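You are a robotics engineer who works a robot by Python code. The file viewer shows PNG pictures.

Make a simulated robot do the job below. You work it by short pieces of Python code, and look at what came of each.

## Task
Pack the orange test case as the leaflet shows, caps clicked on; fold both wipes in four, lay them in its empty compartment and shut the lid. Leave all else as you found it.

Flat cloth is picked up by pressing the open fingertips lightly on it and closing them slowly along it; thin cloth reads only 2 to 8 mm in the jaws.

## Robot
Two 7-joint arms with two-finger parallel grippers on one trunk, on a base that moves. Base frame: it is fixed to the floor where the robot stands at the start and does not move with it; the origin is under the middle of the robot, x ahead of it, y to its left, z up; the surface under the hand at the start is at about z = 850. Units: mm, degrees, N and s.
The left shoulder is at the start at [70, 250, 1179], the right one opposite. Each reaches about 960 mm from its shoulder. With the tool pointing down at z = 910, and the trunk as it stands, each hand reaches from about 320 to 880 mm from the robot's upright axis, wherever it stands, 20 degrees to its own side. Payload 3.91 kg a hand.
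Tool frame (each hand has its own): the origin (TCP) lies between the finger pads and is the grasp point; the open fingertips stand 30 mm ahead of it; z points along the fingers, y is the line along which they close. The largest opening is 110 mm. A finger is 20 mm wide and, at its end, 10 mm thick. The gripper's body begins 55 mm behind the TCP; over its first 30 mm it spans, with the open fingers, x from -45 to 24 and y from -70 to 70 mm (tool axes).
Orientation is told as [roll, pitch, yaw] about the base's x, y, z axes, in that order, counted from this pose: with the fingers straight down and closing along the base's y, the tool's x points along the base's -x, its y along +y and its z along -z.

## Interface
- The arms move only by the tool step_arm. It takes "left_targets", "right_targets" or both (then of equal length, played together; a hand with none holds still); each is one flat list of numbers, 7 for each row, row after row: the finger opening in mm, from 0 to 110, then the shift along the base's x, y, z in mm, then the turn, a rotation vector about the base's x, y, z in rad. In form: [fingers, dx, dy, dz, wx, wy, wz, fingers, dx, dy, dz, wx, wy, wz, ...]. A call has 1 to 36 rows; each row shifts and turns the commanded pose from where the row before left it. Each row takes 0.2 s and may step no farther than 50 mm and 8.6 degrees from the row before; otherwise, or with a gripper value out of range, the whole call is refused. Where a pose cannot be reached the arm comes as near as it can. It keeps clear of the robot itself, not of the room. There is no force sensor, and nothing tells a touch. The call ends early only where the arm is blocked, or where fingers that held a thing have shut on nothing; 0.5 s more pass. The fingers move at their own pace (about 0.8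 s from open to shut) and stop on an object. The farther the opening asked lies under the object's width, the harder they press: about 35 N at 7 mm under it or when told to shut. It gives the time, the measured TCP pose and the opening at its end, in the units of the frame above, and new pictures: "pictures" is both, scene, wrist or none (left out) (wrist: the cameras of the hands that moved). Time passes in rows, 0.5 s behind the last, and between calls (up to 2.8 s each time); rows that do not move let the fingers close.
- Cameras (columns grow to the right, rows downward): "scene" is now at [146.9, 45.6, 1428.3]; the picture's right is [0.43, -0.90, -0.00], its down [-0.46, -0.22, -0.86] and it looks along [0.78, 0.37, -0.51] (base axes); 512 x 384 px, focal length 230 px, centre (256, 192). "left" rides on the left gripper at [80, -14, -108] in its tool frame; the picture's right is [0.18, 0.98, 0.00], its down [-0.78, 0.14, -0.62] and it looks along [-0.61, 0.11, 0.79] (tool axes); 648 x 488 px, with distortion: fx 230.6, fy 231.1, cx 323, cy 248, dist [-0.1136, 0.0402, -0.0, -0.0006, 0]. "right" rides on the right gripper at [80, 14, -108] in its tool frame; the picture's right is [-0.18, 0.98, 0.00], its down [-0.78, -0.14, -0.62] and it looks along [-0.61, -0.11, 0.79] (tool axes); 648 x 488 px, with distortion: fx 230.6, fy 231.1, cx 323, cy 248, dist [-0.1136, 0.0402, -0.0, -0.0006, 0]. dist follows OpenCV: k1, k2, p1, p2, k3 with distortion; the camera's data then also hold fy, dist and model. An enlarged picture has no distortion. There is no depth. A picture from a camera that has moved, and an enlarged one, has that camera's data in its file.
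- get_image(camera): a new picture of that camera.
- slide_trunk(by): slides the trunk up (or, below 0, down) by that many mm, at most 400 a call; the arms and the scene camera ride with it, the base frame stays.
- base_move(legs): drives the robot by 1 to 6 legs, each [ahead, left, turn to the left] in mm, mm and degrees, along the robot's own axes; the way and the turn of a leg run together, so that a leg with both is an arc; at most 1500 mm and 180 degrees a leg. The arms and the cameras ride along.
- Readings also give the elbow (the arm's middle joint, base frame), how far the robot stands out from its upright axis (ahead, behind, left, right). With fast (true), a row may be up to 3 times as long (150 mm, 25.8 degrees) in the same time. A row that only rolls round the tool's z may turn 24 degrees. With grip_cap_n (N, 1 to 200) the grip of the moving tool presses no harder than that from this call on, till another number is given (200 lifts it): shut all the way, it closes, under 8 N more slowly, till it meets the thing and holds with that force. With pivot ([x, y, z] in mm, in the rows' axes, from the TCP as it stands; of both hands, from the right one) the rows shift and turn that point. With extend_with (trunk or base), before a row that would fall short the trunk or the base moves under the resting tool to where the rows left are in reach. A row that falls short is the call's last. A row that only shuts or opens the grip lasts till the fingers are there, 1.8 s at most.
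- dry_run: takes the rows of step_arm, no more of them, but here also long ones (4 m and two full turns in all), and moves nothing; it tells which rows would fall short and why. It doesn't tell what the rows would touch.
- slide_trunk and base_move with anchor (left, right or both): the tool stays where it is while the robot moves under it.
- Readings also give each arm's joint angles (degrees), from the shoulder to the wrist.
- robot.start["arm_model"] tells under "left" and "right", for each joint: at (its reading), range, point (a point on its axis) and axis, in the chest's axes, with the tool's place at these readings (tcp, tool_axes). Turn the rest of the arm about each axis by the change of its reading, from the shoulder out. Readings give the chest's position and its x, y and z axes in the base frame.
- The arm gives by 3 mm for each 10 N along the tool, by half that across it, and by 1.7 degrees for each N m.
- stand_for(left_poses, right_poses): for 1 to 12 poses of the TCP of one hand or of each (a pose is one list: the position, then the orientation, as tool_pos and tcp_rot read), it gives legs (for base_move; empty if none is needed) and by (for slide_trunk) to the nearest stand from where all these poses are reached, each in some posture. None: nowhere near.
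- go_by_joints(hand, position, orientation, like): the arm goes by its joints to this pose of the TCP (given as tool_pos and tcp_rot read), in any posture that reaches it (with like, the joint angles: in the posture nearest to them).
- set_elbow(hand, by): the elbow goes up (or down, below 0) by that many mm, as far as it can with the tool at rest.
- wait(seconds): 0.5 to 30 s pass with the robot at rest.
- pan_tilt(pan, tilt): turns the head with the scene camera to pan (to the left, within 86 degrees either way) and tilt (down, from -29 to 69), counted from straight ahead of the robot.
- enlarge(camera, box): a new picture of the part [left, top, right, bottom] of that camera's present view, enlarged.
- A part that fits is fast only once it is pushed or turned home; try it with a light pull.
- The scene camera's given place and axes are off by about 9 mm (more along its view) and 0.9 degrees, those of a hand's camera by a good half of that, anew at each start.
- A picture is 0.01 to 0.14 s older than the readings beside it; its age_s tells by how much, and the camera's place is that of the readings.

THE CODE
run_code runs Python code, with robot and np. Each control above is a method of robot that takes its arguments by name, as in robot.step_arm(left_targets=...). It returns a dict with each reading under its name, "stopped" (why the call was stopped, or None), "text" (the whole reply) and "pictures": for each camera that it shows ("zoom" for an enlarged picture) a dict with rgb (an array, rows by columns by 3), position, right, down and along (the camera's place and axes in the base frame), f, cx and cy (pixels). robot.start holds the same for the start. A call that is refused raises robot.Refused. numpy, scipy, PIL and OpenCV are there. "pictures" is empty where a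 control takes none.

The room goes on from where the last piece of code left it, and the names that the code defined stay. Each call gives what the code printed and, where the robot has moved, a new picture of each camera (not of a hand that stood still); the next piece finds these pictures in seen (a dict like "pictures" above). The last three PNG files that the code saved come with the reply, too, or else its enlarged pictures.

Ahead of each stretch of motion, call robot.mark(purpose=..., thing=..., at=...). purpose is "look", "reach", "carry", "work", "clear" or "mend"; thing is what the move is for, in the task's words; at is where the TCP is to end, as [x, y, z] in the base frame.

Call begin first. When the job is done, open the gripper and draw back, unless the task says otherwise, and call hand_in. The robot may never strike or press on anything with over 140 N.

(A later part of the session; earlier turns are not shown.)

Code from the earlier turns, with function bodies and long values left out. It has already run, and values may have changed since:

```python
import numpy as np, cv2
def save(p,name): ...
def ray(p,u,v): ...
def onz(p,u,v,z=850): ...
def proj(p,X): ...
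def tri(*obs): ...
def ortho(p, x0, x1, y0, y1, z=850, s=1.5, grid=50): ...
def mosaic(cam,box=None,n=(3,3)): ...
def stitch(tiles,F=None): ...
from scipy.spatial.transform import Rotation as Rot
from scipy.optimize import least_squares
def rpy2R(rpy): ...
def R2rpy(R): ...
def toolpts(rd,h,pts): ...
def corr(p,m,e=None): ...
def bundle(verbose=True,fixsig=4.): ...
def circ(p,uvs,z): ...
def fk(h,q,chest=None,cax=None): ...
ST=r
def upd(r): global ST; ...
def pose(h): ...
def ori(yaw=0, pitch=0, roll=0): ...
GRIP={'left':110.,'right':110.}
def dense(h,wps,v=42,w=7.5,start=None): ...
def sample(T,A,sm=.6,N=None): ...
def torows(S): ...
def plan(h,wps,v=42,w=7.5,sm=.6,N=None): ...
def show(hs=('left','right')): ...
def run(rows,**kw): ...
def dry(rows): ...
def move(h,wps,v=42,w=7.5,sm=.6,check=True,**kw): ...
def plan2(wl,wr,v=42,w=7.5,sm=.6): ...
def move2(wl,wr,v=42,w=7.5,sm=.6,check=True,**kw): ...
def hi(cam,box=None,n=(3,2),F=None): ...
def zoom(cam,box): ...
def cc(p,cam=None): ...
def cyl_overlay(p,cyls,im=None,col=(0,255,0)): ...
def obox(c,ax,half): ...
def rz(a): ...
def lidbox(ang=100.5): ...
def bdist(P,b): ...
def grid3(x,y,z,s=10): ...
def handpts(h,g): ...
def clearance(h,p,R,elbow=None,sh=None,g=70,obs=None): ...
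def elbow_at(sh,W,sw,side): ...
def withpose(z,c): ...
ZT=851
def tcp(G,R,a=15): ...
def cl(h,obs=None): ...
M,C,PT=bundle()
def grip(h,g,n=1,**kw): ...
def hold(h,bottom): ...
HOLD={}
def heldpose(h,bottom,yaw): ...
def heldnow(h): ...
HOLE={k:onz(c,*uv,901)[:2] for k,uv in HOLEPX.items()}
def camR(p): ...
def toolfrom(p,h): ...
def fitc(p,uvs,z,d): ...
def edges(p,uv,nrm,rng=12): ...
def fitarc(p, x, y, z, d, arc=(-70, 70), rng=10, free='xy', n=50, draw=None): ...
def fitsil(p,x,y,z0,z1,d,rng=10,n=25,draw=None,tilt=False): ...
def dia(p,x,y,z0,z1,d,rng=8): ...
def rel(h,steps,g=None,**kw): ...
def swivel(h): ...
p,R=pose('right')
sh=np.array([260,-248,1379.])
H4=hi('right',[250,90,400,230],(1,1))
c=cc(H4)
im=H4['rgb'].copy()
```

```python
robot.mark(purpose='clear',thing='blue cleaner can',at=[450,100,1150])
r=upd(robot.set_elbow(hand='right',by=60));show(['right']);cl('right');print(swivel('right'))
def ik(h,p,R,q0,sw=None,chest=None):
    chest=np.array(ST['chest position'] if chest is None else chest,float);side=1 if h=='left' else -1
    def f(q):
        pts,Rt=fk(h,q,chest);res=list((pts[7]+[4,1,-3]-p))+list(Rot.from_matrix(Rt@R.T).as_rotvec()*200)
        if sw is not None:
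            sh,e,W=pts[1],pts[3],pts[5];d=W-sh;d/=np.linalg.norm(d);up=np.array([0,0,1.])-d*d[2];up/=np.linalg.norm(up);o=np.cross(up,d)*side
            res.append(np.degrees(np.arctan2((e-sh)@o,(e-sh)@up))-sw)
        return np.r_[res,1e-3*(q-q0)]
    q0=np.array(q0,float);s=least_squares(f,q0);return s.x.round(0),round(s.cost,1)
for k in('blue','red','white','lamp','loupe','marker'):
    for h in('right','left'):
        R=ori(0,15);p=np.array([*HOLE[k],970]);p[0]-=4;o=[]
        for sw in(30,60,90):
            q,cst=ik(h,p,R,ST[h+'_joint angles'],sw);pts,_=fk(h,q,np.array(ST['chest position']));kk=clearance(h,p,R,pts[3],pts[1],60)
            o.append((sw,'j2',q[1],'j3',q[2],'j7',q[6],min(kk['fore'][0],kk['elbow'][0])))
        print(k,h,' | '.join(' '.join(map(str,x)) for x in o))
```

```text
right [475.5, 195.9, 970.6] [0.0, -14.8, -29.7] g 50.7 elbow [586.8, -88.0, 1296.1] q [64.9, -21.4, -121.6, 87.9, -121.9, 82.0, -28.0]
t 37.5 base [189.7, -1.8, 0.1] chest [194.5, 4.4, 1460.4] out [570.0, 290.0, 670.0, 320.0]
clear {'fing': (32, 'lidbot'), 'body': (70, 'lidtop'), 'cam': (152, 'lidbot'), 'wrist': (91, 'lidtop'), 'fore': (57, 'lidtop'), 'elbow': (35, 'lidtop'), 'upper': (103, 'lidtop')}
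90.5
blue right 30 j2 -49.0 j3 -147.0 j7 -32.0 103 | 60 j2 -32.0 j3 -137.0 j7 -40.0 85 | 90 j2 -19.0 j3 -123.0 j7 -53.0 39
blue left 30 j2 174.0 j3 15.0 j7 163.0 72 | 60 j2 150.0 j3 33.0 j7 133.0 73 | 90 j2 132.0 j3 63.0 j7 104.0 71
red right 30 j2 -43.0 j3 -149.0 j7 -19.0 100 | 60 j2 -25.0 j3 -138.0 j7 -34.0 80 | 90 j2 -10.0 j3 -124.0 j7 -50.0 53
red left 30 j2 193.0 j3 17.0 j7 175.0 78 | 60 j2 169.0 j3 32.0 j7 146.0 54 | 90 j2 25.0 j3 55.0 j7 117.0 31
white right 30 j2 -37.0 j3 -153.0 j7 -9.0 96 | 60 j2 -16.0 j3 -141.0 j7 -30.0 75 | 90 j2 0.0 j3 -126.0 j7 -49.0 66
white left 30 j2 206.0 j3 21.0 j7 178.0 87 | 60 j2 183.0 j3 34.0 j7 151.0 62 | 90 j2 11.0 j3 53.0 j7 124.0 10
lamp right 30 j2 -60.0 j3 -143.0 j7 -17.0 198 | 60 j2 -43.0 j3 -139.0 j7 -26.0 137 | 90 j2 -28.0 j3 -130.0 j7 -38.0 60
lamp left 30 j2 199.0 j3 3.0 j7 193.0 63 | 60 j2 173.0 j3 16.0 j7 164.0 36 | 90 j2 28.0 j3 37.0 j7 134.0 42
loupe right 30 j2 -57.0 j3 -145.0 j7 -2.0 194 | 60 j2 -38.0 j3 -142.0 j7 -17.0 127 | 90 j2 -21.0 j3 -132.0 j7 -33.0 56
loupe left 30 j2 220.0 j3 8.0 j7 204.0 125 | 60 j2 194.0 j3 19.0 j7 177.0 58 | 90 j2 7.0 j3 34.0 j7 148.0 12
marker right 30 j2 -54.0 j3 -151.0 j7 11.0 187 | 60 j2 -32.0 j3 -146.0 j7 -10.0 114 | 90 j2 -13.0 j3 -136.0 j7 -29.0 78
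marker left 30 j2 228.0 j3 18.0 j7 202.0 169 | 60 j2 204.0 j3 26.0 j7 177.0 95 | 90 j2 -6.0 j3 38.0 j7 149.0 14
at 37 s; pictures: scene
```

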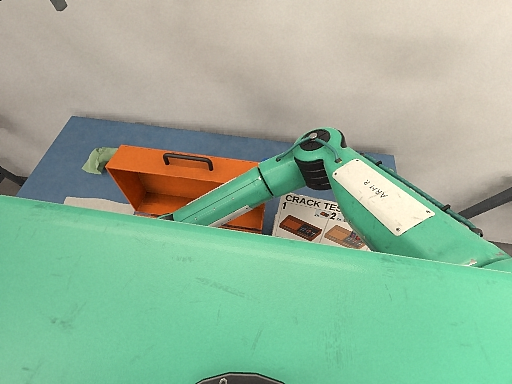

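```python
p,R=pose('right')
rows=np.vstack([[[60,0,0,0,0,0,0]],[[64,0,0,22,0,0,0],[66,-2,-3,40,0,0,0],[70,-5,-20,42,0,0,0],[74,-5,-32,35,0,0,0],[76,-3,-25,25,0,0,0],[76,0,-10,10,0,0,0]]])
r=run({'right':rows});cl('right');print(swivel('right'))
tests=[('white',[736,198,966],ori(180,15)),('whiteup',[750,198,1330],ori(200,15)),('red',[830,-181,966],ori(-10,15)),('bcap',[848,33,886],ori(0,12)),('rcap',[908,-279,886],ori(-15,12)),('wcap',[803,-280,886],ori(-15,12)),
('lampP',[860,-90,960],ori(-10,15)),('loupeP',[853,-440,925],ori(-30,15)),('markerP',[342,-291,955],ori(-60,0))]+[(k,[*HOLE[k],970],ori(-20,12)) for k in HOLE]
q0=[90,0,-125,80,-80,70,-20]
for ch in([195,130,1459],[195,170,1430]):
  print(ch)
  for n,p,R in tests:
    o=[];p=np.array(p,float)
    for sw in(40,60,80,100):
        q,cst=ik('right',p,R,q0,sw,ch);pts,_=fk('right',q,np.array(ch));kk=clearance('right',p,R,pts[3],pts[1],60)
        o.append('sw%d j2 %d j3 %d j4 %d j7 %d cl %d%s'%(sw,q[1],q[2],q[3],q[6],min(kk['fore'][0],kk['elbow'][0],kk['upper'][0]),' X' if cst>1 else ''))
    print(' ',n,' | '.join(o))
```

```text
right [460.6, 105.9, 1144.9] [0.0, -14.8, -30.0] g 76.8 elbow [639.1, -166.2, 1360.0] q [76.0, -9.3, -104.6, 118.7, -113.2, 100.2, -19.9]
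t 39.9 base [189.7, -1.8, 0.1] chest [194.7, 2.8, 1459.6] out [570.0, 290.0, 660.0, 320.0]
clear {'fing': (81, 'lidtop'), 'body': (92, 'lidtop'), 'cam': (179, 'lidtop'), 'wrist': (146, 'lidtop'), 'fore': (157, 'lidtop'), 'elbow': (145, 'lidtop'), 'upper': (175, 'leaflet')}
94.9
[195, 130, 1459]
  white sw40 j2 -13 j3 -146 j4 61 j7 50 cl 67 | sw60 j2 -6 j3 -129 j4 61 j7 58 cl 64 | sw80 j2 -1 j3 -112 j4 61 j7 61 cl 53 | sw100 j2 1 j3 -95 j4 61 j7 61 cl 27
  whiteup sw40 j2 -5 j3 -128 j4 76 j7 36 cl 158 | sw60 j2 1 j3 -112 j4 76 j7 45 cl 158 | sw80 j2 4 j3 -96 j4 76 j7 52 cl 158 | sw100 j2 3 j3 -79 j4 76 j7 55 cl 158
  red sw40 j2 30 j3 -147 j4 83 j7 -102 cl 138 | sw60 j2 39 j3 -126 j4 83 j7 -109 cl 126 | sw80 j2 44 j3 -100 j4 83 j7 -117 cl 92 | sw100 j2 43 j3 -72 j4 83 j7 -127 cl 37
  bcap sw40 j2 3 j3 -147 j4 61 j7 -112 cl 56 | sw60 j2 10 j3 -129 j4 61 j7 -113 cl 56 | sw80 j2 15 j3 -109 j4 61 j7 -118 cl 52 | sw100 j2 16 j3 -89 j4 61 j7 -125 cl 12
  rcap sw40 j2 26 j3 -138 j4 43 j7 -151 cl 85 | sw60 j2 30 j3 -116 j4 43 j7 -147 cl 74 | sw80 j2 32 j3 -93 j4 43 j7 -148 cl 50 | sw100 j2 31 j3 -70 j4 43 j7 -151 cl 15
  wcap sw40 j2 38 j3 -142 j4 72 j7 -117 cl 87 | sw60 j2 45 j3 -118 j4 72 j7 -122 cl 65 | sw80 j2 48 j3 -90 j4 72 j7 -129 cl 32 | sw100 j2 45 j3 -62 j4 72 j7 -137 cl 0
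  lampP sw40 j2 18 j3 -146 j4 76 j7 -100 cl 128 | sw60 j2 27 j3 -127 j4 76 j7 -105 cl 128 | sw80 j2 32 j3 -104 j4 76 j7 -112 cl 94 | sw100 j2 32 j3 -81 j4 76 j7 -120 cl 45
  loupeP sw40 j2 43 j3 -136 j4 52 j7 -142 cl 115 | sw60 j2 48 j3 -111 j4 52 j7 -139 cl 86 | sw80 j2 49 j3 -83 j4 52 j7 -141 cl 52 | sw100 j2 46 j3 -57 j4 52 j7 -146 cl 22
  markerP sw40 j2 101 j3 -184 j4 130 j7 -60 cl 177 | sw60 j2 118 j3 -175 j4 130 j7 -80 cl 177 | sw80 j2 135 j3 -168 j4 130 j7 -98 cl 177 | sw100 j2 28 j3 18 j4 130 j7 -115 cl 177
  blue sw40 j2 -31 j3 -147 j4 109 j7 -8 cl 79 | sw60 j2 -18 j3 -139 j4 109 j7 -18 cl 67 | sw80 j2 -7 j3 -129 j4 109 j7 -28 cl 51 | sw100 j2 1 j3 -117 j4 109 j7 -39 cl 7
  red sw40 j2 -23 j3 -151 j4 118 j7 -1 cl 75 | sw60 j2 -9 j3 -142 j4 118 j7 -15 cl 63 | sw80 j2 3 j3 -131 j4 118 j7 -28 cl 50 | sw100 j2 12 j3 -118 j4 118 j7 -41 cl 41
  white sw40 j2 -13 j3 -155 j4 124 j7 0 cl 69 | sw60 j2 2 j3 -145 j4 124 j7 -16 cl 60 | sw80 j2 15 j3 -133 j4 124 j7 -31 cl 59 | sw100 j2 25 j3 -117 j4 124 j7 -46 cl 49
  lamp sw40 j2 -46 j3 -147 j4 115 j7 12 cl 164 | sw60 j2 -33 j3 -143 j4 115 j7 2 cl 109 | sw80 j2 -20 j3 -137 j4 115 j7 -9 cl 63 | sw100 j2 -9 j3 -128 j4 115 j7 -20 cl 16
  loupe sw40 j2 -41 j3 -153 j4 123 j7 22 cl 144 | sw60 j2 -26 j3 -148 j4 123 j7 8 cl 104 | sw80 j2 -12 j3 -141 j4 123 j7 -5 cl 55 | sw100 j2 0 j3 -131 j4 123 j7 -19 cl 29
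  marker sw40 j2 -34 j3 -161 j4 130 j7 27 cl 127 | sw60 j2 -18 j3 -154 j4 130 j7 11 cl 89 | sw80 j2 -2 j3 -146 j4 130 j7 -5 cl 62 | sw100 j2 11 j3 -135 j4 130 j7 -21 cl 51
[195, 170, 1430]
  white sw40 j2 -7 j3 -144 j4 70 j7 51 cl 68 | sw60 j2 1 j3 -128 j4 70 j7 60 cl 65 | sw80 j2 6 j3 -111 j4 70 j7 63 cl 53 | sw100 j2 8 j3 -93 j4 70 j7 63 cl 16
  whiteup sw40 j2 0 j3 -129 j4 80 j7 34 cl 158 | sw60 j2 7 j3 -112 j4 80 j7 44 cl 158 | sw80 j2 9 j3 -95 j4 80 j7 51 cl 158 | sw100 j2 9 j3 -77 j4 80 j7 55 cl 158
  red sw40 j2 35 j3 -149 j4 85 j7 -109 cl 135 | sw60 j2 44 j3 -126 j4 85 j7 -115 cl 121 | sw80 j2 49 j3 -98 j4 85 j7 -122 cl 80 | sw100 j2 48 j3 -68 j4 85 j7 -131 cl 28
  bcap sw40 j2 9 j3 -146 j4 68 j7 -111 cl 58 | sw60 j2 16 j3 -128 j4 68 j7 -113 cl 55 | sw80 j2 21 j3 -108 j4 68 j7 -119 cl 46 | sw100 j2 23 j3 -86 j4 68 j7 -126 cl 1
  rcap sw40 j2 31 j3 -138 j4 45 j7 -155 cl 85 | sw60 j2 35 j3 -116 j4 45 j7 -151 cl 67 | sw80 j2 37 j3 -92 j4 45 j7 -151 cl 36 | sw100 j2 35 j3 -68 j4 45 j7 -154 cl 3
  wcap sw40 j2 42 j3 -143 j4 73 j7 -125 cl 82 | sw60 j2 50 j3 -118 j4 73 j7 -128 cl 57 | sw80 j2 52 j3 -87 j4 73 j7 -134 cl 24 | sw100 j2 49 j3 -58 j4 73 j7 -142 cl -11
  lampP sw40 j2 23 j3 -147 j4 80 j7 -105 cl 127 | sw60 j2 32 j3 -126 j4 80 j7 -109 cl 127 | sw80 j2 38 j3 -103 j4 80 j7 -115 cl 84 | sw100 j2 38 j3 -77 j4 80 j7 -123 cl 31
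  loupeP sw40 j2 46 j3 -137 j4 50 j7 -150 cl 102 | sw60 j2 51 j3 -111 j4 50 j7 -146 cl 75 | sw80 j2 52 j3 -83 j4 50 j7 -147 cl 43 | sw100 j2 49 j3 -55 j4 50 j7 -151 cl 12
  markerP sw40 j2 76 j3 -328 j4 130 j7 -70 cl 177 | sw60 j2 120 j3 -158 j4 130 j7 -89 cl 177 | sw80 j2 136 j3 -157 j4 130 j7 -105 cl 177 | sw100 j2 152 j3 -153 j4 130 j7 -120 cl 177
  blue sw40 j2 -26 j3 -146 j4 118 j7 -5 cl 77 | sw60 j2 -13 j3 -138 j4 118 j7 -16 cl 63 | sw80 j2 -1 j3 -128 j4 118 j7 -27 cl 45 | sw100 j2 7 j3 -116 j4 118 j7 -39 cl -2
  red sw40 j2 -17 j3 -150 j4 125 j7 -1 cl 71 | sw60 j2 -3 j3 -142 j4 125 j7 -15 cl 60 | sw80 j2 10 j3 -130 j4 125 j7 -29 cl 45 | sw100 j2 19 j3 -116 j4 125 j7 -43 cl 32
  white sw40 j2 -5 j3 -155 j4 131 j7 -2 cl 67 | sw60 j2 11 j3 -145 j4 131 j7 -19 cl 59 | sw80 j2 24 j3 -131 j4 131 j7 -35 cl 62 | sw100 j2 33 j3 -114 j4 131 j7 -51 cl 45
  lamp sw40 j2 -42 j3 -145 j4 123 j7 17 cl 151 | sw60 j2 -29 j3 -142 j4 123 j7 5 cl 94 | sw80 j2 -16 j3 -136 j4 123 j7 -6 cl 51 | sw100 j2 -4 j3 -127 j4 123 j7 -19 cl -1
  loupe sw40 j2 -37 j3 -153 j4 131 j7 25 cl 126 | sw60 j2 -21 j3 -148 j4 131 j7 10 cl 88 | sw80 j2 -7 j3 -141 j4 131 j7 -4 cl 40 | sw100 j2 6 j3 -132 j4 131 j7 -19 cl 20
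  marker sw40 j2 -27 j3 -162 j4 138 j7 27 cl 105 | sw60 j2 -11 j3 -155 j4 138 j7 10 cl 70 | sw80 j2 5 j3 -147 j4 138 j7 -7 cl 52 | sw100 j2 19 j3 -135 j4 138 j7 -24 cl 39
at 40 s; pictures: scene, right
```

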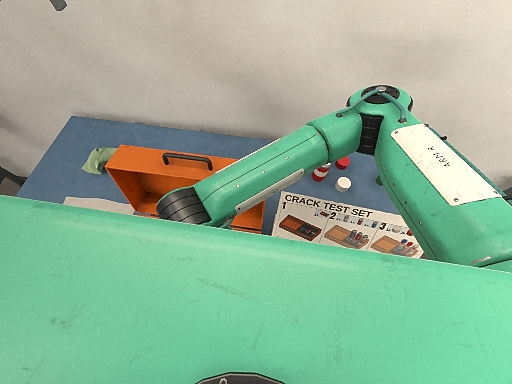

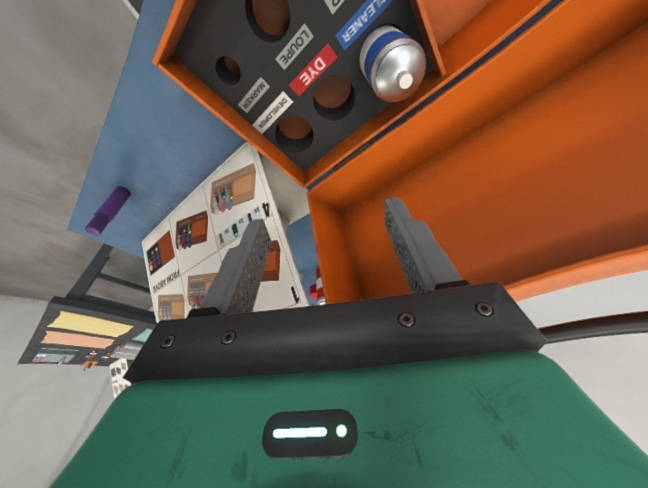

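```python
Rg=ori(-10,15);Gr=np.array([*PT['rednoz'][:2],951])
robot.mark(purpose='reach',thing='red dye can',at=list(tcp(Gr,Rg)))
r=upd(robot.base_move(legs=[[0,130,0]],anchor='right'));show(['right']);print(swivel('right'))
r=move('right',[([490,50,1215],ori(-25,15),76),([700,-120,1235],Rg,76),([812,-178,1150],Rg,76),(tcp(Gr+[-5,0,100],Rg),Rg,76)])
cl('right');print(swivel('right'))
```

```text
right [460.2, 104.5, 1145.4] [0.0, -14.8, -30.0] g 76.8 elbow [649.8, -157.1, 1374.9] q [78.7, 7.7, -109.9, 137.3, -118.0, 98.5, -17.4]
t 43.0 base [189.4, 127.5, -0.0] chest [194.7, 131.8, 1459.5] out [570.0, 290.0, 660.0, 370.0]
90.9
right [825.4, -181.2, 1064.9] [0.2, -15.1, -10.3] g 76.8 elbow [534.9, -408.0, 1412.9] q [81.7, 48.3, -110.0, 93.8, -113.3, 57.0, -114.0]
t 47.1 base [189.4, 127.4, -0.0] chest [195.2, 129.3, 1459.3] out [670.0, 290.0, 660.0, 620.0]
clear {'fing': (148, 'wall'), 'body': (140, 'wall'), 'cam': (104, 'leaflet'), 'wrist': (161, 'wall'), 'fore': (172, 'leaflet'), 'elbow': (176, 'leaflet'), 'upper': (226, 'leaflet')}
74.7
at 47 s; pictures: scene, right, left
```

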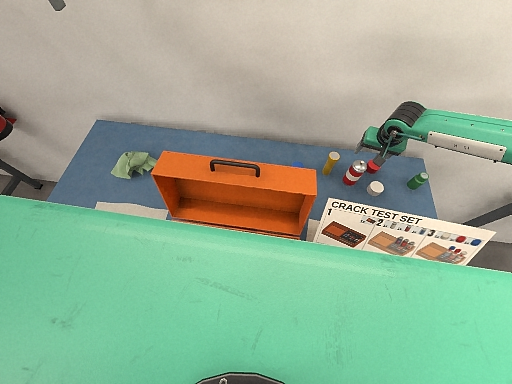

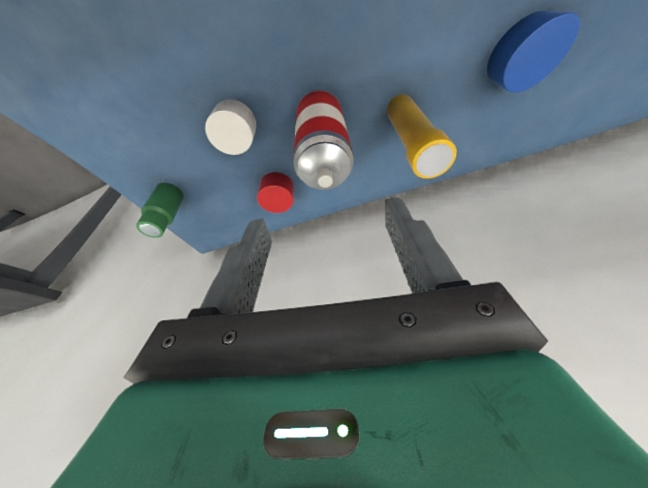

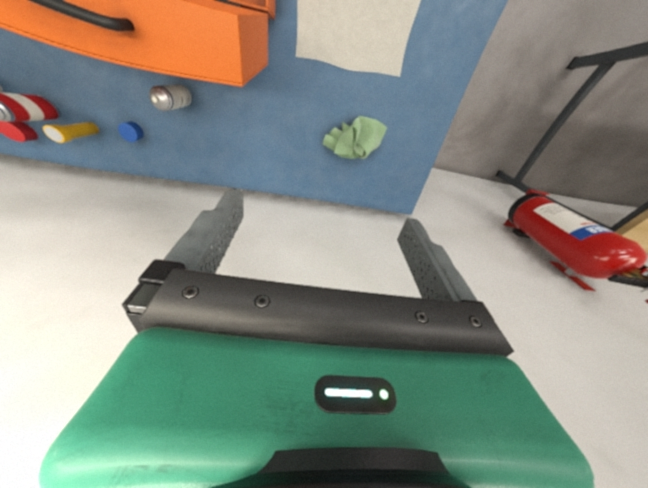

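```python
H5=hi('right',[120,0,600,250],(3,2),900);c=cc(H5);im=H5['rgb'].copy()
print('red',fitsil(c,*PT['rednoz'][:2],865,945,51.9,rng=16,draw=im),PT['rednoz'])
for k in('wcap','rcap','bcap'):print(k,fitarc(c,*PT[k],50,arc=(0,355),free='xyd',rng=14,draw=im),PT[k])
save(im,'a.png')
```

```text
red (array([ 838.65, -180.28,    0.  ,    0.  ]), 0.25) [ 834.33 -181.5   985.72]
wcap (array([ 811.61, -279.12,  880.48,   51.42]), 0.07) [ 806.42 -279.64  880.48]
rcap (array([ 916.83, -278.1 ,  882.42,   50.88]), 0.1) [ 911.29 -278.36  882.42]
bcap (array([852.07,  32.54, 878.98,  50.23]), 0.77) [850.82  32.94 878.98]
at 47 s; pictures: none, as the robot has not moved
```

```python
save(im,'a.png')
Gr=np.array([838.3,-180.3,951])
r=move('right',[(tcp(Gr+[-2,0,30],Rg),Rg,72),(tcp(Gr,Rg),Rg,70)],v=32)
r=grip('right',0);cl('right')
HB=hi('right',[250,90,400,230],(1,1));c=cc(HB);im2=HB['rgb'].copy()
v,e=fitsil(c,*Gr[:2],865,935,51.9,draw=im2);print(v,e,fitsil(c,*Gr[:2],865,935,51.9,tilt=True));save(im2,'b.png')
```

```text
right [834.4, -179.5, 965.4] [0.2, -14.9, -9.9] g 70.8 elbow [552.0, -375.0, 1358.9] q [72.4, 42.0, -110.7, 81.7, -116.4, 48.6, -115.0]
t 48.6 base [189.4, 127.4, -0.0] chest [195.3, 129.5, 1459.3] out [680.0, 290.0, 660.0, 590.0]
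right [834.1, -179.2, 965.6] [-0.2, -14.8, -9.8] g 51.3 elbow [553.0, -374.9, 1359.0] q [72.5, 41.9, -110.8, 81.7, -116.6, 48.9, -114.9]
t 49.5 base [189.4, 127.4, -0.0] chest [195.3, 129.6, 1459.3] out [680.0, 290.0, 660.0, 590.0]
clear {'fing': (142, 'wall'), 'body': (131, 'wall'), 'cam': (105, 'leaflet'), 'wrist': (147, 'leaflet'), 'fore': (114, 'leaflet'), 'elbow': (112, 'leaflet'), 'upper': (171, 'leaflet')}
[ 839.18 -180.32    0.      0.  ] 0.08 (array([ 839.17, -180.32,    0.14,    0.1 ]), 0.09)
at 50 s; pictures: scene, right, b.png
```

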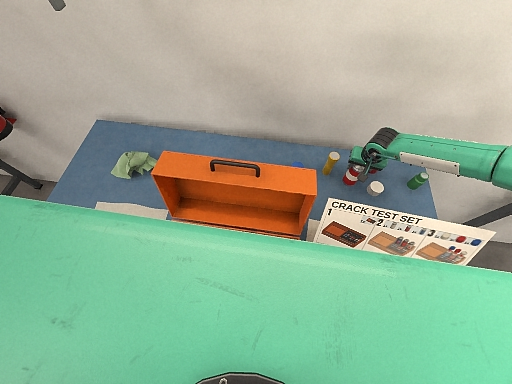

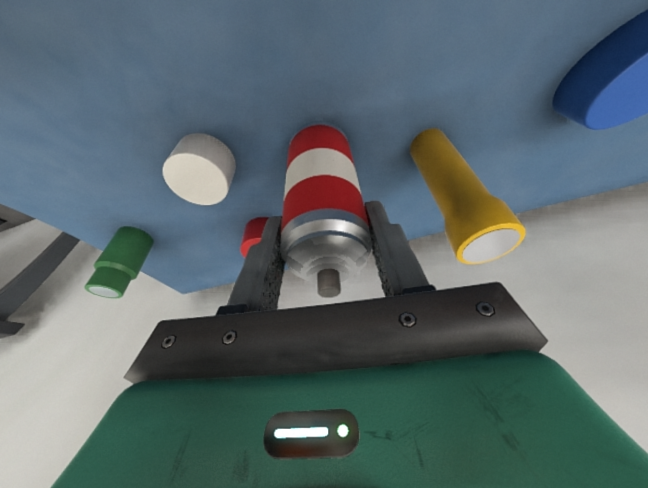

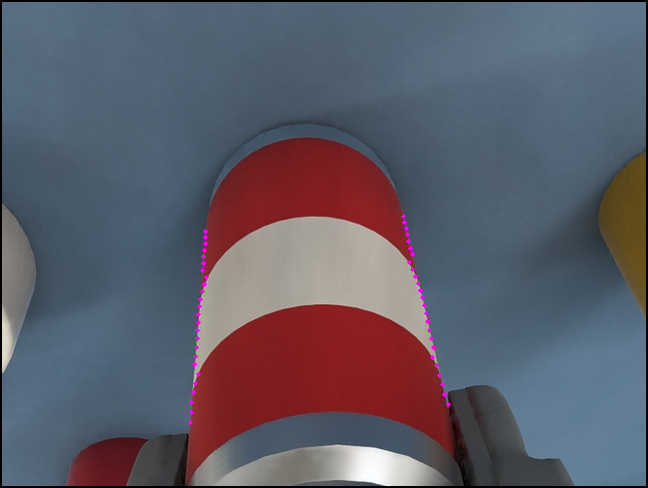

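```python
hold('right',[838.6,-180.2,ZT])
hb=HOLE['red']+[1.5,0];Y=-25
robot.mark(purpose='carry',thing='red dye can',at=list(heldpose('right',[*hb,855],Y)[0]))
w=[heldpose('right',[836,-180,940],-10)+(0,32),heldpose('right',[795,-165,1165],-10),heldpose('right',[640,-70,1195],-15),heldpose('right',[490,40,1180],-20),heldpose('right',[478,112,1060],Y),heldpose('right',[*hb,990],Y),heldpose('right',[*hb,911],Y)+(0,30)]
r=move('right',w)
cl('right');print(swivel('right'),heldnow('right'))
def align(k,d=51.9,dh=53.7,zz=(14,85),box=[250,90,400,230],arc=(-65,65),rng=14,h='right'):
    global H4
    H4=hi(h,box,(1,1));c=cc(H4);im=H4['rgb'].copy();b,_=heldnow(h)
    v,e=fitsil(c,b[0],b[1],max(b[2]+zz[0],906),b[2]+zz[1],d,draw=im,rng=rng);vt,_=fitsil(c,*v[:2],max(b[2]+zz[0],906),b[2]+zz[1],d,tilt=True,rng=6)
    u,e2=fitarc(c,*HSEEN.get(k,HOLE[k]),901,dh,arc=arc,rng=rng,draw=im);save(im,'a.png')
    print('held',v,e,'tilt',vt[2:],'hole',u,e2,'delta',u[:2]-v[:2]);return u[:2]-v[:2]
HSEEN={}
dl=align('red')
```

```text
DRY: right hand would fall short: row 17, 18 (row 17: joint 4 at its end (1 is at the shoulder); short by 26.0 mm and 1.0 degrees; another posture of the arm reaches the last pose; with extend_with the robot looks for a place from which the rows are in reach)
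Traceback (most recent call last):
  File "code34", line 6, in <module>
    r=move('right',w)
  File "code12", line 71, in move
    if 'every row is in reach' not in t: print('DRY:',t);raise RuntimeError('unreachable')
                                                         ^^^^^^^^^^^^^^^^^^^^^^^^^^^^^^^^^
RuntimeError: unreachable
at 50 s; pictures: scene
```

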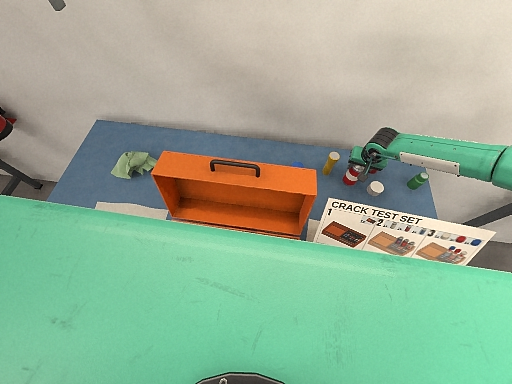

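```python
def align(k,d=51.9,dh=53.7,zz=(14,85),box=[250,90,400,230],arc=(-65,65),rng=14,h='right'):
    global H4
    H4=hi(h,box,(1,1));c=cc(H4);im=H4['rgb'].copy();b,_=heldnow(h)
    v,e=fitsil(c,b[0],b[1],max(b[2]+zz[0],906),b[2]+zz[1],d,draw=im,rng=rng);vt,_=fitsil(c,*v[:2],max(b[2]+zz[0],906),b[2]+zz[1],d,tilt=True,rng=6)
    u,e2=fitarc(c,*HSEEN.get(k,HOLE[k]),901,dh,arc=arc,rng=rng,draw=im);save(im,'a.png')
    print('held',v,e,'tilt',vt[2:],'hole',u,e2,'delta',u[:2]-v[:2]);return u[:2]-v[:2]
HSEEN={}
w=[heldpose('right',[836,-180,940],-10)+(0,32),heldpose('right',[795,-165,1165],-10),heldpose('right',[650,-40,1200],-15),heldpose('right',[520,95,1190],-20),heldpose('right',[500,122,1080],Y),heldpose('right',[*hb,990],Y),heldpose('right',[*hb,911],Y)+(0,30)]
r=move('right',w)
cl('right');print(swivel('right'),heldnow('right'))
dl=align('red')
```

```text
right [478.4, 123.9, 1025.8] [0.0, -14.8, -25.1] g 51.3 elbow [649.1, -115.2, 1364.1] q [78.1, 1.2, -127.7, 123.5, -128.9, 81.1, -20.1]
t 55.5 base [189.4, 127.4, -0.0] chest [194.7, 131.3, 1458.3] out [570.0, 290.0, 660.0, 330.0]
clear {'fing': (65, 'lidbot'), 'body': (56, 'lidtop'), 'cam': (159, 'lidtop'), 'wrist': (84, 'lidtop'), 'fore': (87, 'lidtop'), 'elbow': (99, 'lidtop'), 'upper': (181, 'leaflet')}
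79.4 (array([482.64, 122.1 , 911.2 ]), array([-0., -0.,  1.]))
held [482.85 122.17   0.     0.  ] 0.05 tilt [-0.12  0.01] hole [483.03 121.58 901.    53.7 ] 0.07 delta [ 0.18 -0.59]
at 55 s; pictures: scene, right, a.png
```

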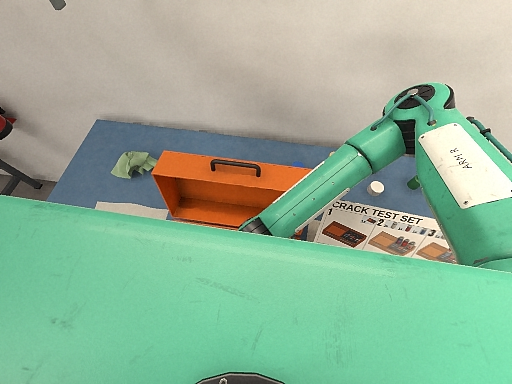

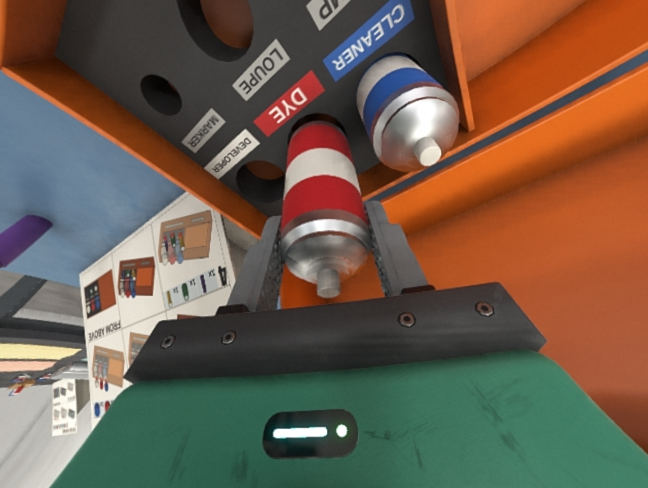

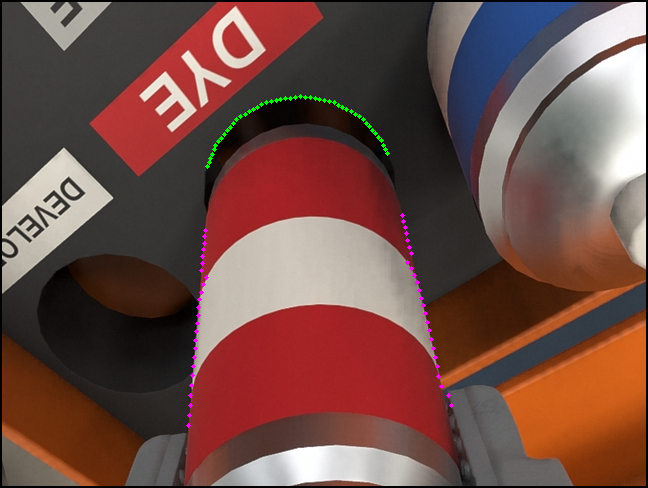

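```python
def insert(dl,enter=19,zend=856,h='right'):
    z0=heldnow(h)[0][2]
    rel(h,[[dl[0],dl[1],-enter*.3],[0,0,-enter*.25],[0,0,-enter*.2],[0,0,-enter*.25]])
    z1=heldnow(h)[0][2];print('went',z0-z1,'of',enter)
    if z0-z1<enter-1.6: print('NOT IN?');return False
    d=z1-zend;rel(h,[[0,0,-d*.2],[0,0,-d*.33],[0,0,-d*.32],[0,0,-d*.15]]);print(heldnow(h));return True
ok=insert(dl);cl('right');print(swivel('right'))
save(hi('right',[230,60,470,240],(1,1)),'a.png')
```

```text
right [478.8, 123.3, 1006.9] [0.0, -14.8, -25.1] g 51.3 elbow [646.0, -113.9, 1352.1] q [76.3, 1.1, -129.3, 121.5, -130.8, 80.0, -20.4]
t 56.9 base [189.4, 127.4, -0.0] chest [194.7, 131.3, 1458.3] out [570.0, 290.0, 660.0, 330.0]
went 18.899999999999977 of 19
right [478.4, 122.9, 970.8] [0.0, -14.8, -25.1] g 51.3 elbow [637.9, -112.0, 1329.0] q [73.0, 0.7, -132.1, 117.2, -134.1, 77.9, -20.8]
t 58.2 base [189.4, 127.4, -0.0] chest [194.7, 131.2, 1458.4] out [570.0, 290.0, 660.0, 320.0]
(array([482.64, 121.1 , 856.2 ]), array([-0., -0.,  1.]))
clear {'fing': (32, 'lidbot'), 'body': (72, 'lidtop'), 'cam': (154, 'lidbot'), 'wrist': (90, 'lidtop'), 'fore': (53, 'lidtop'), 'elbow': (60, 'lidtop'), 'upper': (144, 'leaflet')}
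79.8
at 58 s; pictures: scene, right, a.png
```

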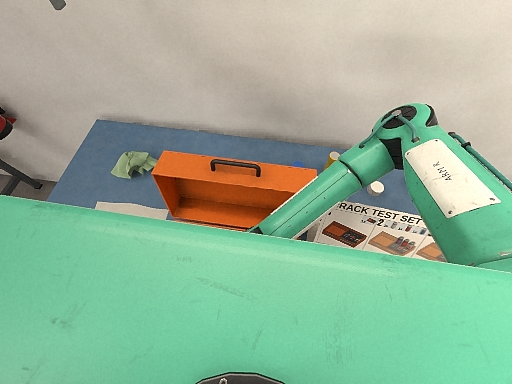

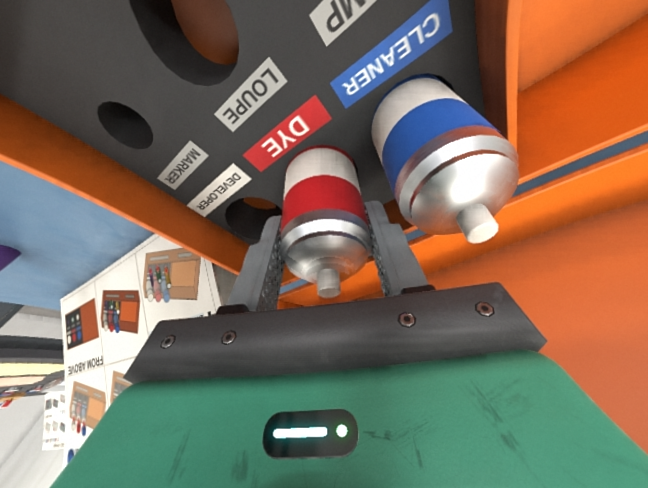

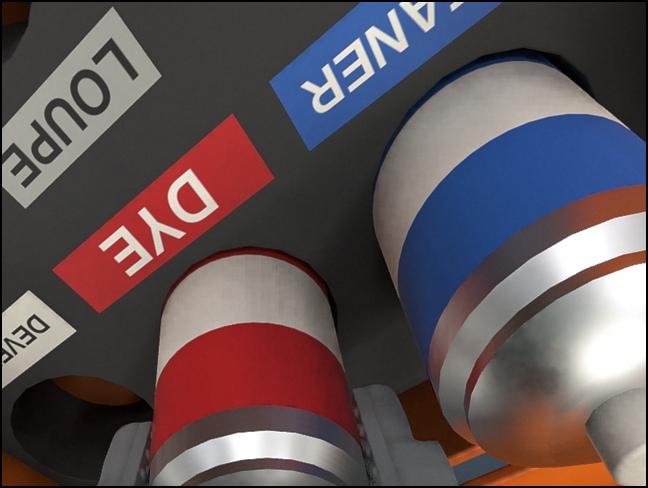

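```python
def leave(h,g,wps,**kw):
    # open in place for one row, then flow along the path
    GRIP[h]=g;rows=plan(h,wps,**kw);rows={h:np.vstack([[[g,0,0,0,0,0,0]],rows])}
    t=dry(rows)
    if 'every row is in reach' not in t: print('DRY:',t);raise RuntimeError('unreachable')
    return run(rows)
Rg=ori(180,15);Gw=np.array([PT['whitenoz'][0]+3,PT['whitenoz'][1]+.5,951])
p,R=pose('right')
robot.mark(purpose='reach',thing='white developer can',at=list(tcp(Gw,Rg)))
r=leave('right',58,[(p+[0,0,70],R,60,32),([510,120,1200],ori(-40,12),70),([560,120,1262],ori(-70,10),76),([700,160,1270],ori(-150,12),76),([755,195,1215],Rg,76),(tcp(Gw+[10,0,90],Rg),Rg,76)],w=8.2)
cl('right');print(swivel('right'))
H6=hi('right',[230,70,420,240],(1,1));c=cc(H6);im=H6['rgb'].copy()
print(fitsil(c,*Gw[:2],865,945,51.9,rng=16,draw=im));save(im,'a.png')
```

```text
right [749.3, 199.0, 1054.4] [0.0, -15.3, -180.0] g 76.2 elbow [648.9, -119.0, 1366.9] q [77.4, 2.4, -105.9, 68.3, -81.6, 76.2, 64.4]
t 65.0 base [189.4, 127.4, -0.0] chest [195.6, 131.3, 1459.5] out [700.0, 290.0, 660.0, 330.0]
clear {'fing': (83, 'lidback'), 'body': (60, 'lidtop'), 'cam': (110, 'wall'), 'wrist': (80, 'lidtop'), 'fore': (115, 'handle'), 'elbow': (123, 'lidtop'), 'upper': (184, 'leaflet')}
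83.0
(array([733.58, 200.61,   0.  ,   0.  ]), 0.09)
at 65 s; pictures: scene, right, a.png
```

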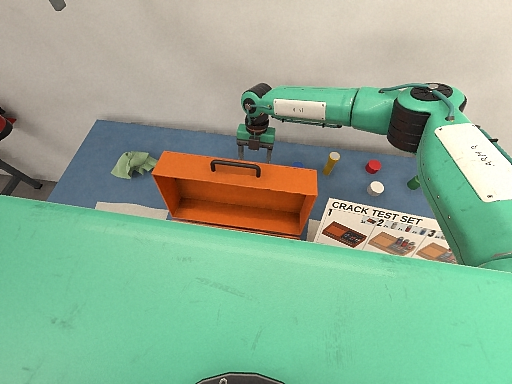

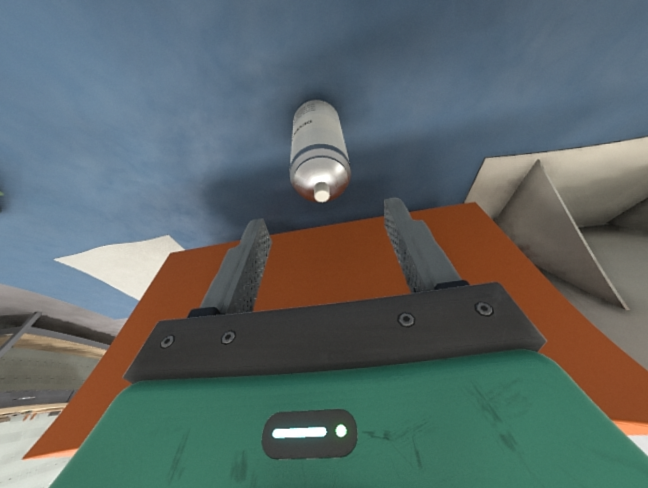

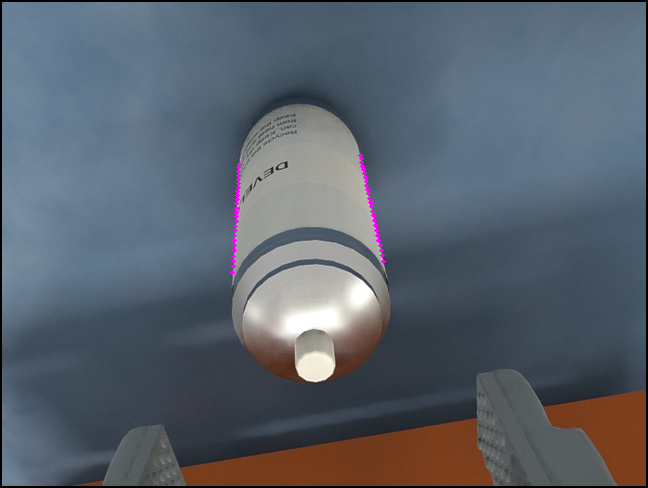

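```python
Gw=np.array([733.6,200.6,951.5])
r=move('right',[(tcp(Gw+[2,0,30],Rg),Rg,72),(tcp(Gw,Rg),Rg,70)],v=32)
r=grip('right',0);cl('right');print(swivel('right'))
HB=hi('right',[250,90,400,230],(1,1));c=cc(HB);im2=HB['rgb'].copy()
v,e=fitsil(c,*Gw[:2],865,935,51.9,draw=im2);print(v,e,fitsil(c,*Gw[:2],865,935,51.9,tilt=True));save(im2,'b.png')
```

```text
right [737.1, 200.4, 966.0] [0.1, -14.8, 179.9] g 70.2 elbow [632.9, -99.2, 1315.9] q [69.9, -0.6, -109.2, 60.7, -85.5, 70.6, 61.4]
t 66.5 base [189.4, 127.4, -0.0] chest [195.5, 131.4, 1459.5] out [680.0, 290.0, 660.0, 310.0]
right [737.4, 201.3, 966.0] [0.2, -14.9, 179.9] g 51.0 elbow [633.2, -96.9, 1316.1] q [69.8, -0.8, -109.1, 60.4, -85.4, 70.8, 61.3]
t 67.8 base [189.4, 127.4, -0.0] chest [195.6, 131.4, 1459.5] out [680.0, 290.0, 660.0, 310.0]
clear {'fing': (88, 'lidback'), 'body': (61, 'lidback'), 'cam': (122, 'wall'), 'wrist': (63, 'lidback'), 'fore': (52, 'lidtop'), 'elbow': (57, 'lidtop'), 'upper': (130, 'lidtop')}
83.7
[733.62 201.19   0.     0.  ] 0.1 (array([733.62, 201.18,   0.3 ,  -0.31]), 0.05)
at 68 s; pictures: scene, right, b.png
```

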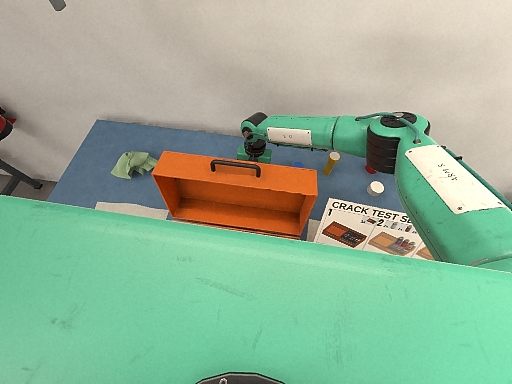

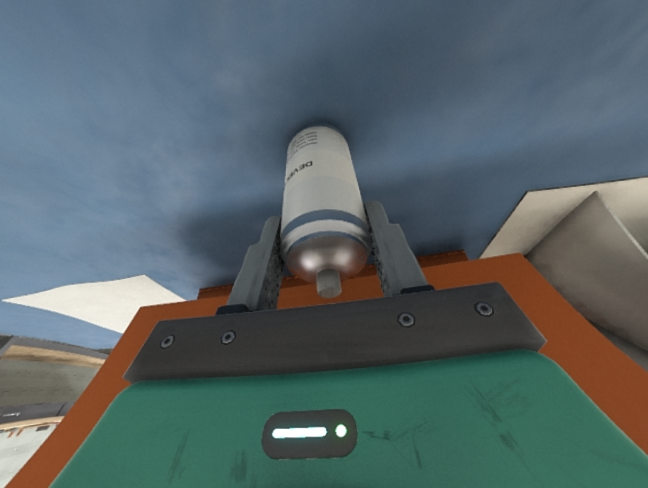

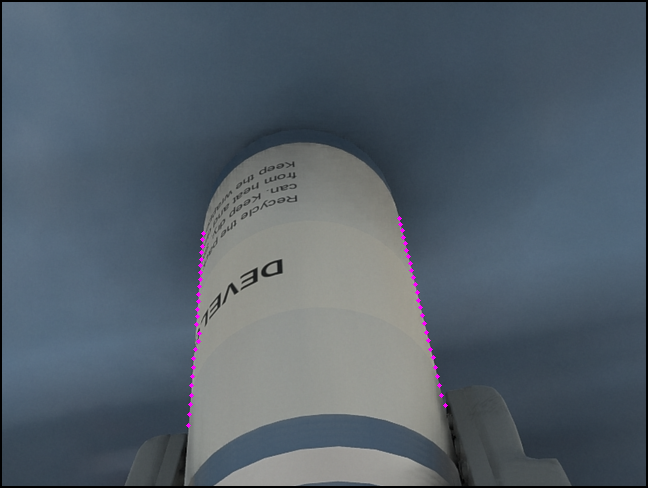

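```python
hold('right',[733.6,201.3,ZT]);HOLD['right']['yaw']%=360
hb=HOLE['white']+[1.8,-.4];Y=335
robot.mark(purpose='carry',thing='white developer can',at=list(heldpose('right',[*hb,855],Y)[0]))
w=[heldpose('right',[742,200,940],180)+(0,32),heldpose('right',[752,180,1140],182),heldpose('right',[720,135,1212],215),heldpose('right',[600,95,1215],270),heldpose('right',[520,75,1185],318),heldpose('right',[503,58,1080],Y),heldpose('right',[*hb,1000],Y),heldpose('right',[*hb,911],Y)+(0,30)]
r=move('right',w,w=8.2)
cl('right');print(swivel('right'),heldnow('right'))
HSEEN['white']=hb
dl=align('white',arc=(-50,50),rng=10)
```

```text
right [480.8, 51.4, 1026.8] [-0.3, -14.8, -24.6] g 51.0 elbow [631.2, -214.0, 1340.9] q [74.1, 15.6, -127.6, 130.7, -137.9, 84.9, -26.7]
t 75.3 base [189.4, 127.4, -0.0] chest [194.7, 130.9, 1459.6] out [570.0, 290.0, 660.0, 420.0]
clear {'fing': (55, 'leaflet'), 'body': (55, 'lidtop'), 'cam': (158, 'lidtop'), 'wrist': (83, 'lidtop'), 'fore': (88, 'lidtop'), 'elbow': (114, 'leaflet'), 'upper': (156, 'leaflet')}
83.5 (array([483.67,  49.02, 911.8 ]), array([0.01, 0.01, 1.  ]))
held [485.35  48.81   0.     0.  ] 0.19 tilt [0.11 0.67] hole [484.28  50.02 901.    53.7 ] 0.09 delta [-1.07  1.21]
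at 75 s; pictures: scene, right, a.png
```

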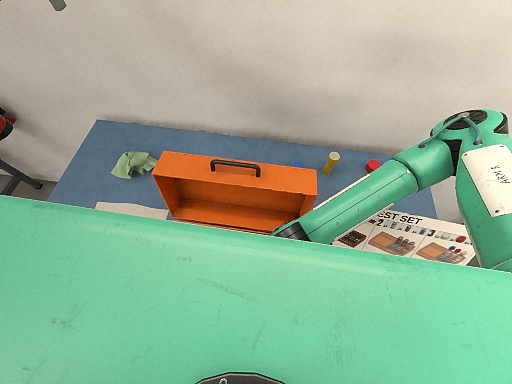

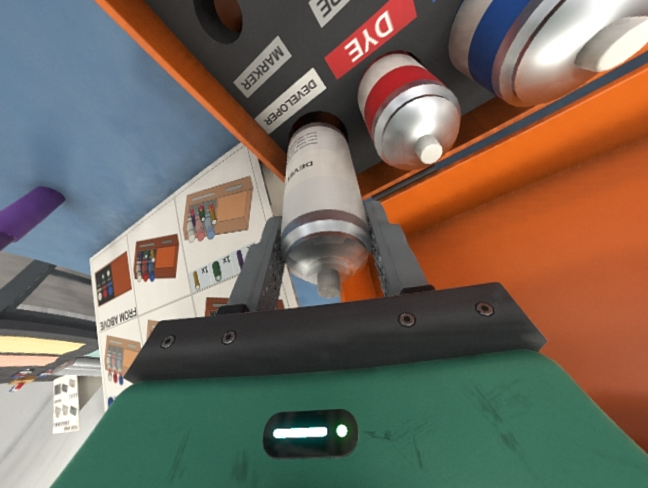

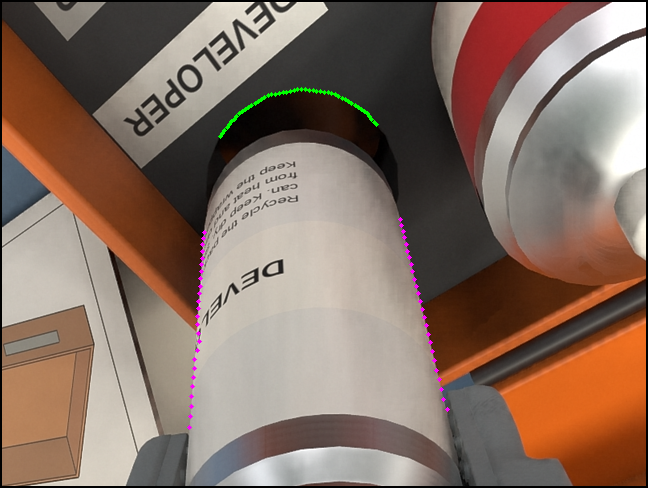

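```python
ok=insert([-1.0,1.6]);cl('right');print(swivel('right'))
save(hi('right',[230,60,470,240],(1,1)),'a.png')
```

```text
right [480.0, 53.1, 1007.1] [-0.3, -14.9, -24.5] g 51.0 elbow [627.1, -211.2, 1329.2] q [72.2, 15.1, -128.9, 128.2, -139.8, 83.8, -26.9]
t 76.4 base [189.4, 127.4, -0.0] chest [194.8, 130.9, 1459.6] out [570.0, 290.0, 660.0, 420.0]
went 19.693544800876452 of 19
right [479.6, 53.4, 971.8] [-0.3, -14.8, -24.6] g 51.0 elbow [619.9, -208.1, 1308.0] q [69.1, 14.6, -130.9, 123.7, -143.0, 81.3, -27.3]
t 77.7 base [189.4, 127.4, -0.0] chest [194.7, 130.9, 1459.6] out [570.0, 290.0, 660.0, 420.0]
(array([482.47,  51.02, 856.8 ]), array([0.01, 0.01, 1.  ]))
clear {'fing': (32, 'lidbot'), 'body': (67, 'lidR'), 'cam': (155, 'lidbot'), 'wrist': (83, 'lidR'), 'fore': (62, 'lidtop'), 'elbow': (76, 'leaflet'), 'upper': (121, 'leaflet')}
84.1
at 78 s; pictures: scene, right, a.png
```

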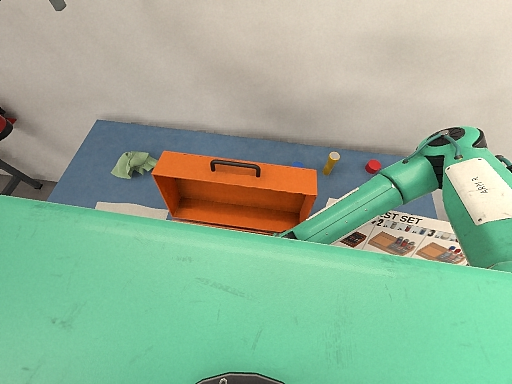

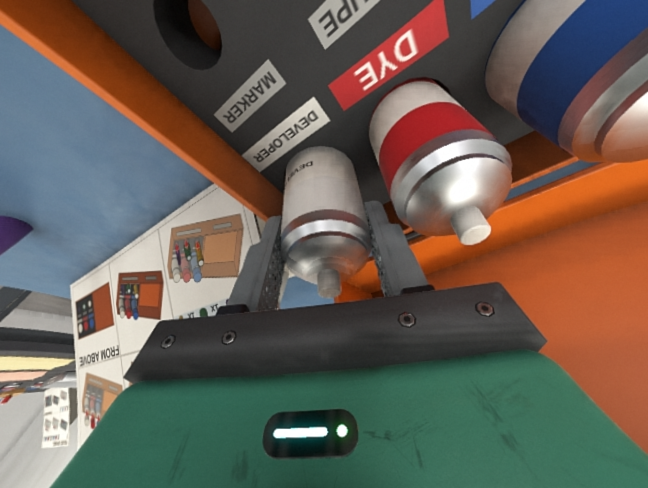

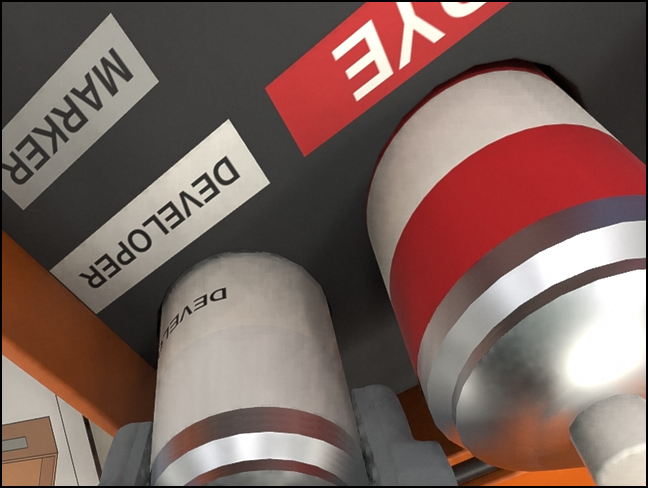

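```python
Rg=ori(-20,12);Gc=np.array([811,-279,870])
p,R=pose('right')
robot.mark(purpose='reach',thing='white cap',at=list(tcp(Gc,Rg,20)))
r=leave('right',58,[(p+[0,0,70],R,60,32),([505,50,1190],ori(-22,12),70),([600,-50,1225],Rg,76),([780,-250,1150],Rg,76),(tcp(Gc+[-6,0,85],Rg,20),Rg,76)])
cl('right');print(swivel('right'))
H7=hi('right',[230,70,420,240],(1,1));c=cc(H7);im=H7['rgb'].copy()
print(fitarc(c,*Gc[:2],881,51.4,arc=(0,355),free='xyd',rng=16,draw=im));save(im,'a.png')
```

```text
right [801.0, -278.0, 973.4] [0.3, -11.9, -20.3] g 75.0 elbow [521.1, -419.1, 1398.9] q [79.4, 50.4, -121.3, 84.0, -108.0, 44.1, -113.3]
t 83.3 base [189.4, 127.4, -0.0] chest [195.1, 129.2, 1458.5] out [650.0, 290.0, 660.0, 630.0]
clear {'fing': (167, 'wall'), 'body': (137, 'leaflet'), 'cam': (84, 'leaflet'), 'wrist': (133, 'leaflet'), 'fore': (114, 'leaflet'), 'elbow': (138, 'leaflet'), 'upper': (214, 'leaflet')}
62.1
(array([ 811.77, -279.68,  881.  ,   51.44]), 0.09)
at 83 s; pictures: scene, right, a.png
```

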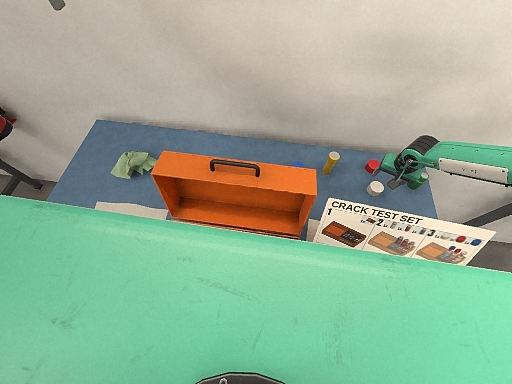

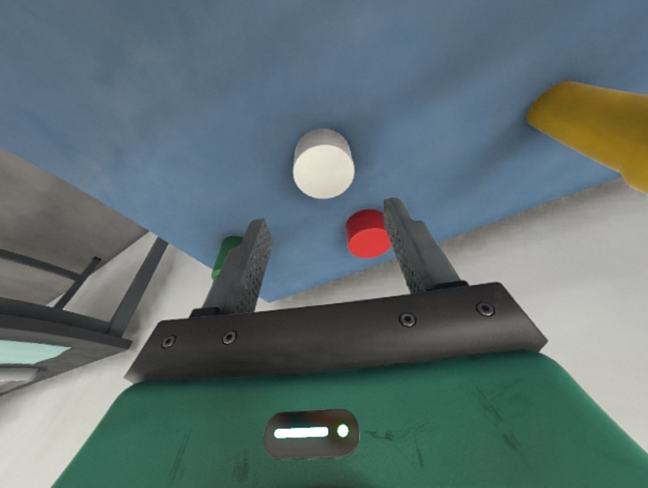

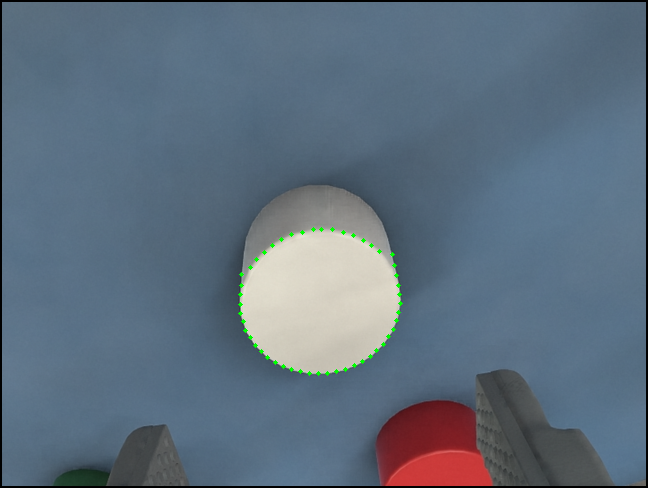

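```python
print('bottom',fitarc(c,811.8,-279.7,853,52,arc=(-60,60),free='z',rng=8))
Gc=np.array([811.8,-279.7,870.5])
r=move('right',[(tcp(Gc+[-1,0,25],Rg,20),Rg,72),(tcp(Gc,Rg,20),Rg,70)],v=30)
cl('right')
r=grip('right',0)
HB=hi('right',[240,130,410,290],(1,1));c=cc(HB);im2=HB['rgb'].copy()
t1=fitarc(c,*Gc[:2],881,51.4,arc=(0,355),free='xyz',rng=16,draw=im2);print(t1)
t2=fitarc(c,*t1[0][:2],853,52,arc=(-60,60),free='z',rng=12,draw=im2);print(t2);save(im2,'b.png')
```

```text
bottom (array([ 811.8 , -279.7 ,  850.66,   52.  ]), 0.08)
right [808.1, -278.2, 890.3] [-0.1, -12.0, -20.0] g 69.0 elbow [539.9, -383.8, 1345.9] q [70.0, 43.3, -120.4, 71.0, -107.1, 37.3, -115.6]
t 84.9 base [189.4, 127.4, -0.0] chest [195.0, 129.3, 1458.5] out [650.0, 290.0, 660.0, 590.0]
clear {'fing': (161, 'wall'), 'body': (142, 'wall'), 'cam': (128, 'leaflet'), 'wrist': (138, 'leaflet'), 'fore': (73, 'leaflet'), 'elbow': (79, 'leaflet'), 'upper': (159, 'leaflet')}
right [808.0, -278.3, 890.2] [0.0, -12.2, -20.0] g 45.6 elbow [539.9, -383.8, 1345.9] q [70.0, 43.4, -120.4, 71.1, -107.6, 37.1, -115.2]
t 86.2 base [189.4, 127.4, -0.0] chest [195.1, 129.3, 1458.5] out [650.0, 290.0, 660.0, 600.0]
(array([ 813.89, -280.61,  878.94,   51.4 ]), 0.83)
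(array([ 813.89, -280.61,  853.15,   52.  ]), 0.76)
at 86 s; pictures: scene, right, b.png
```

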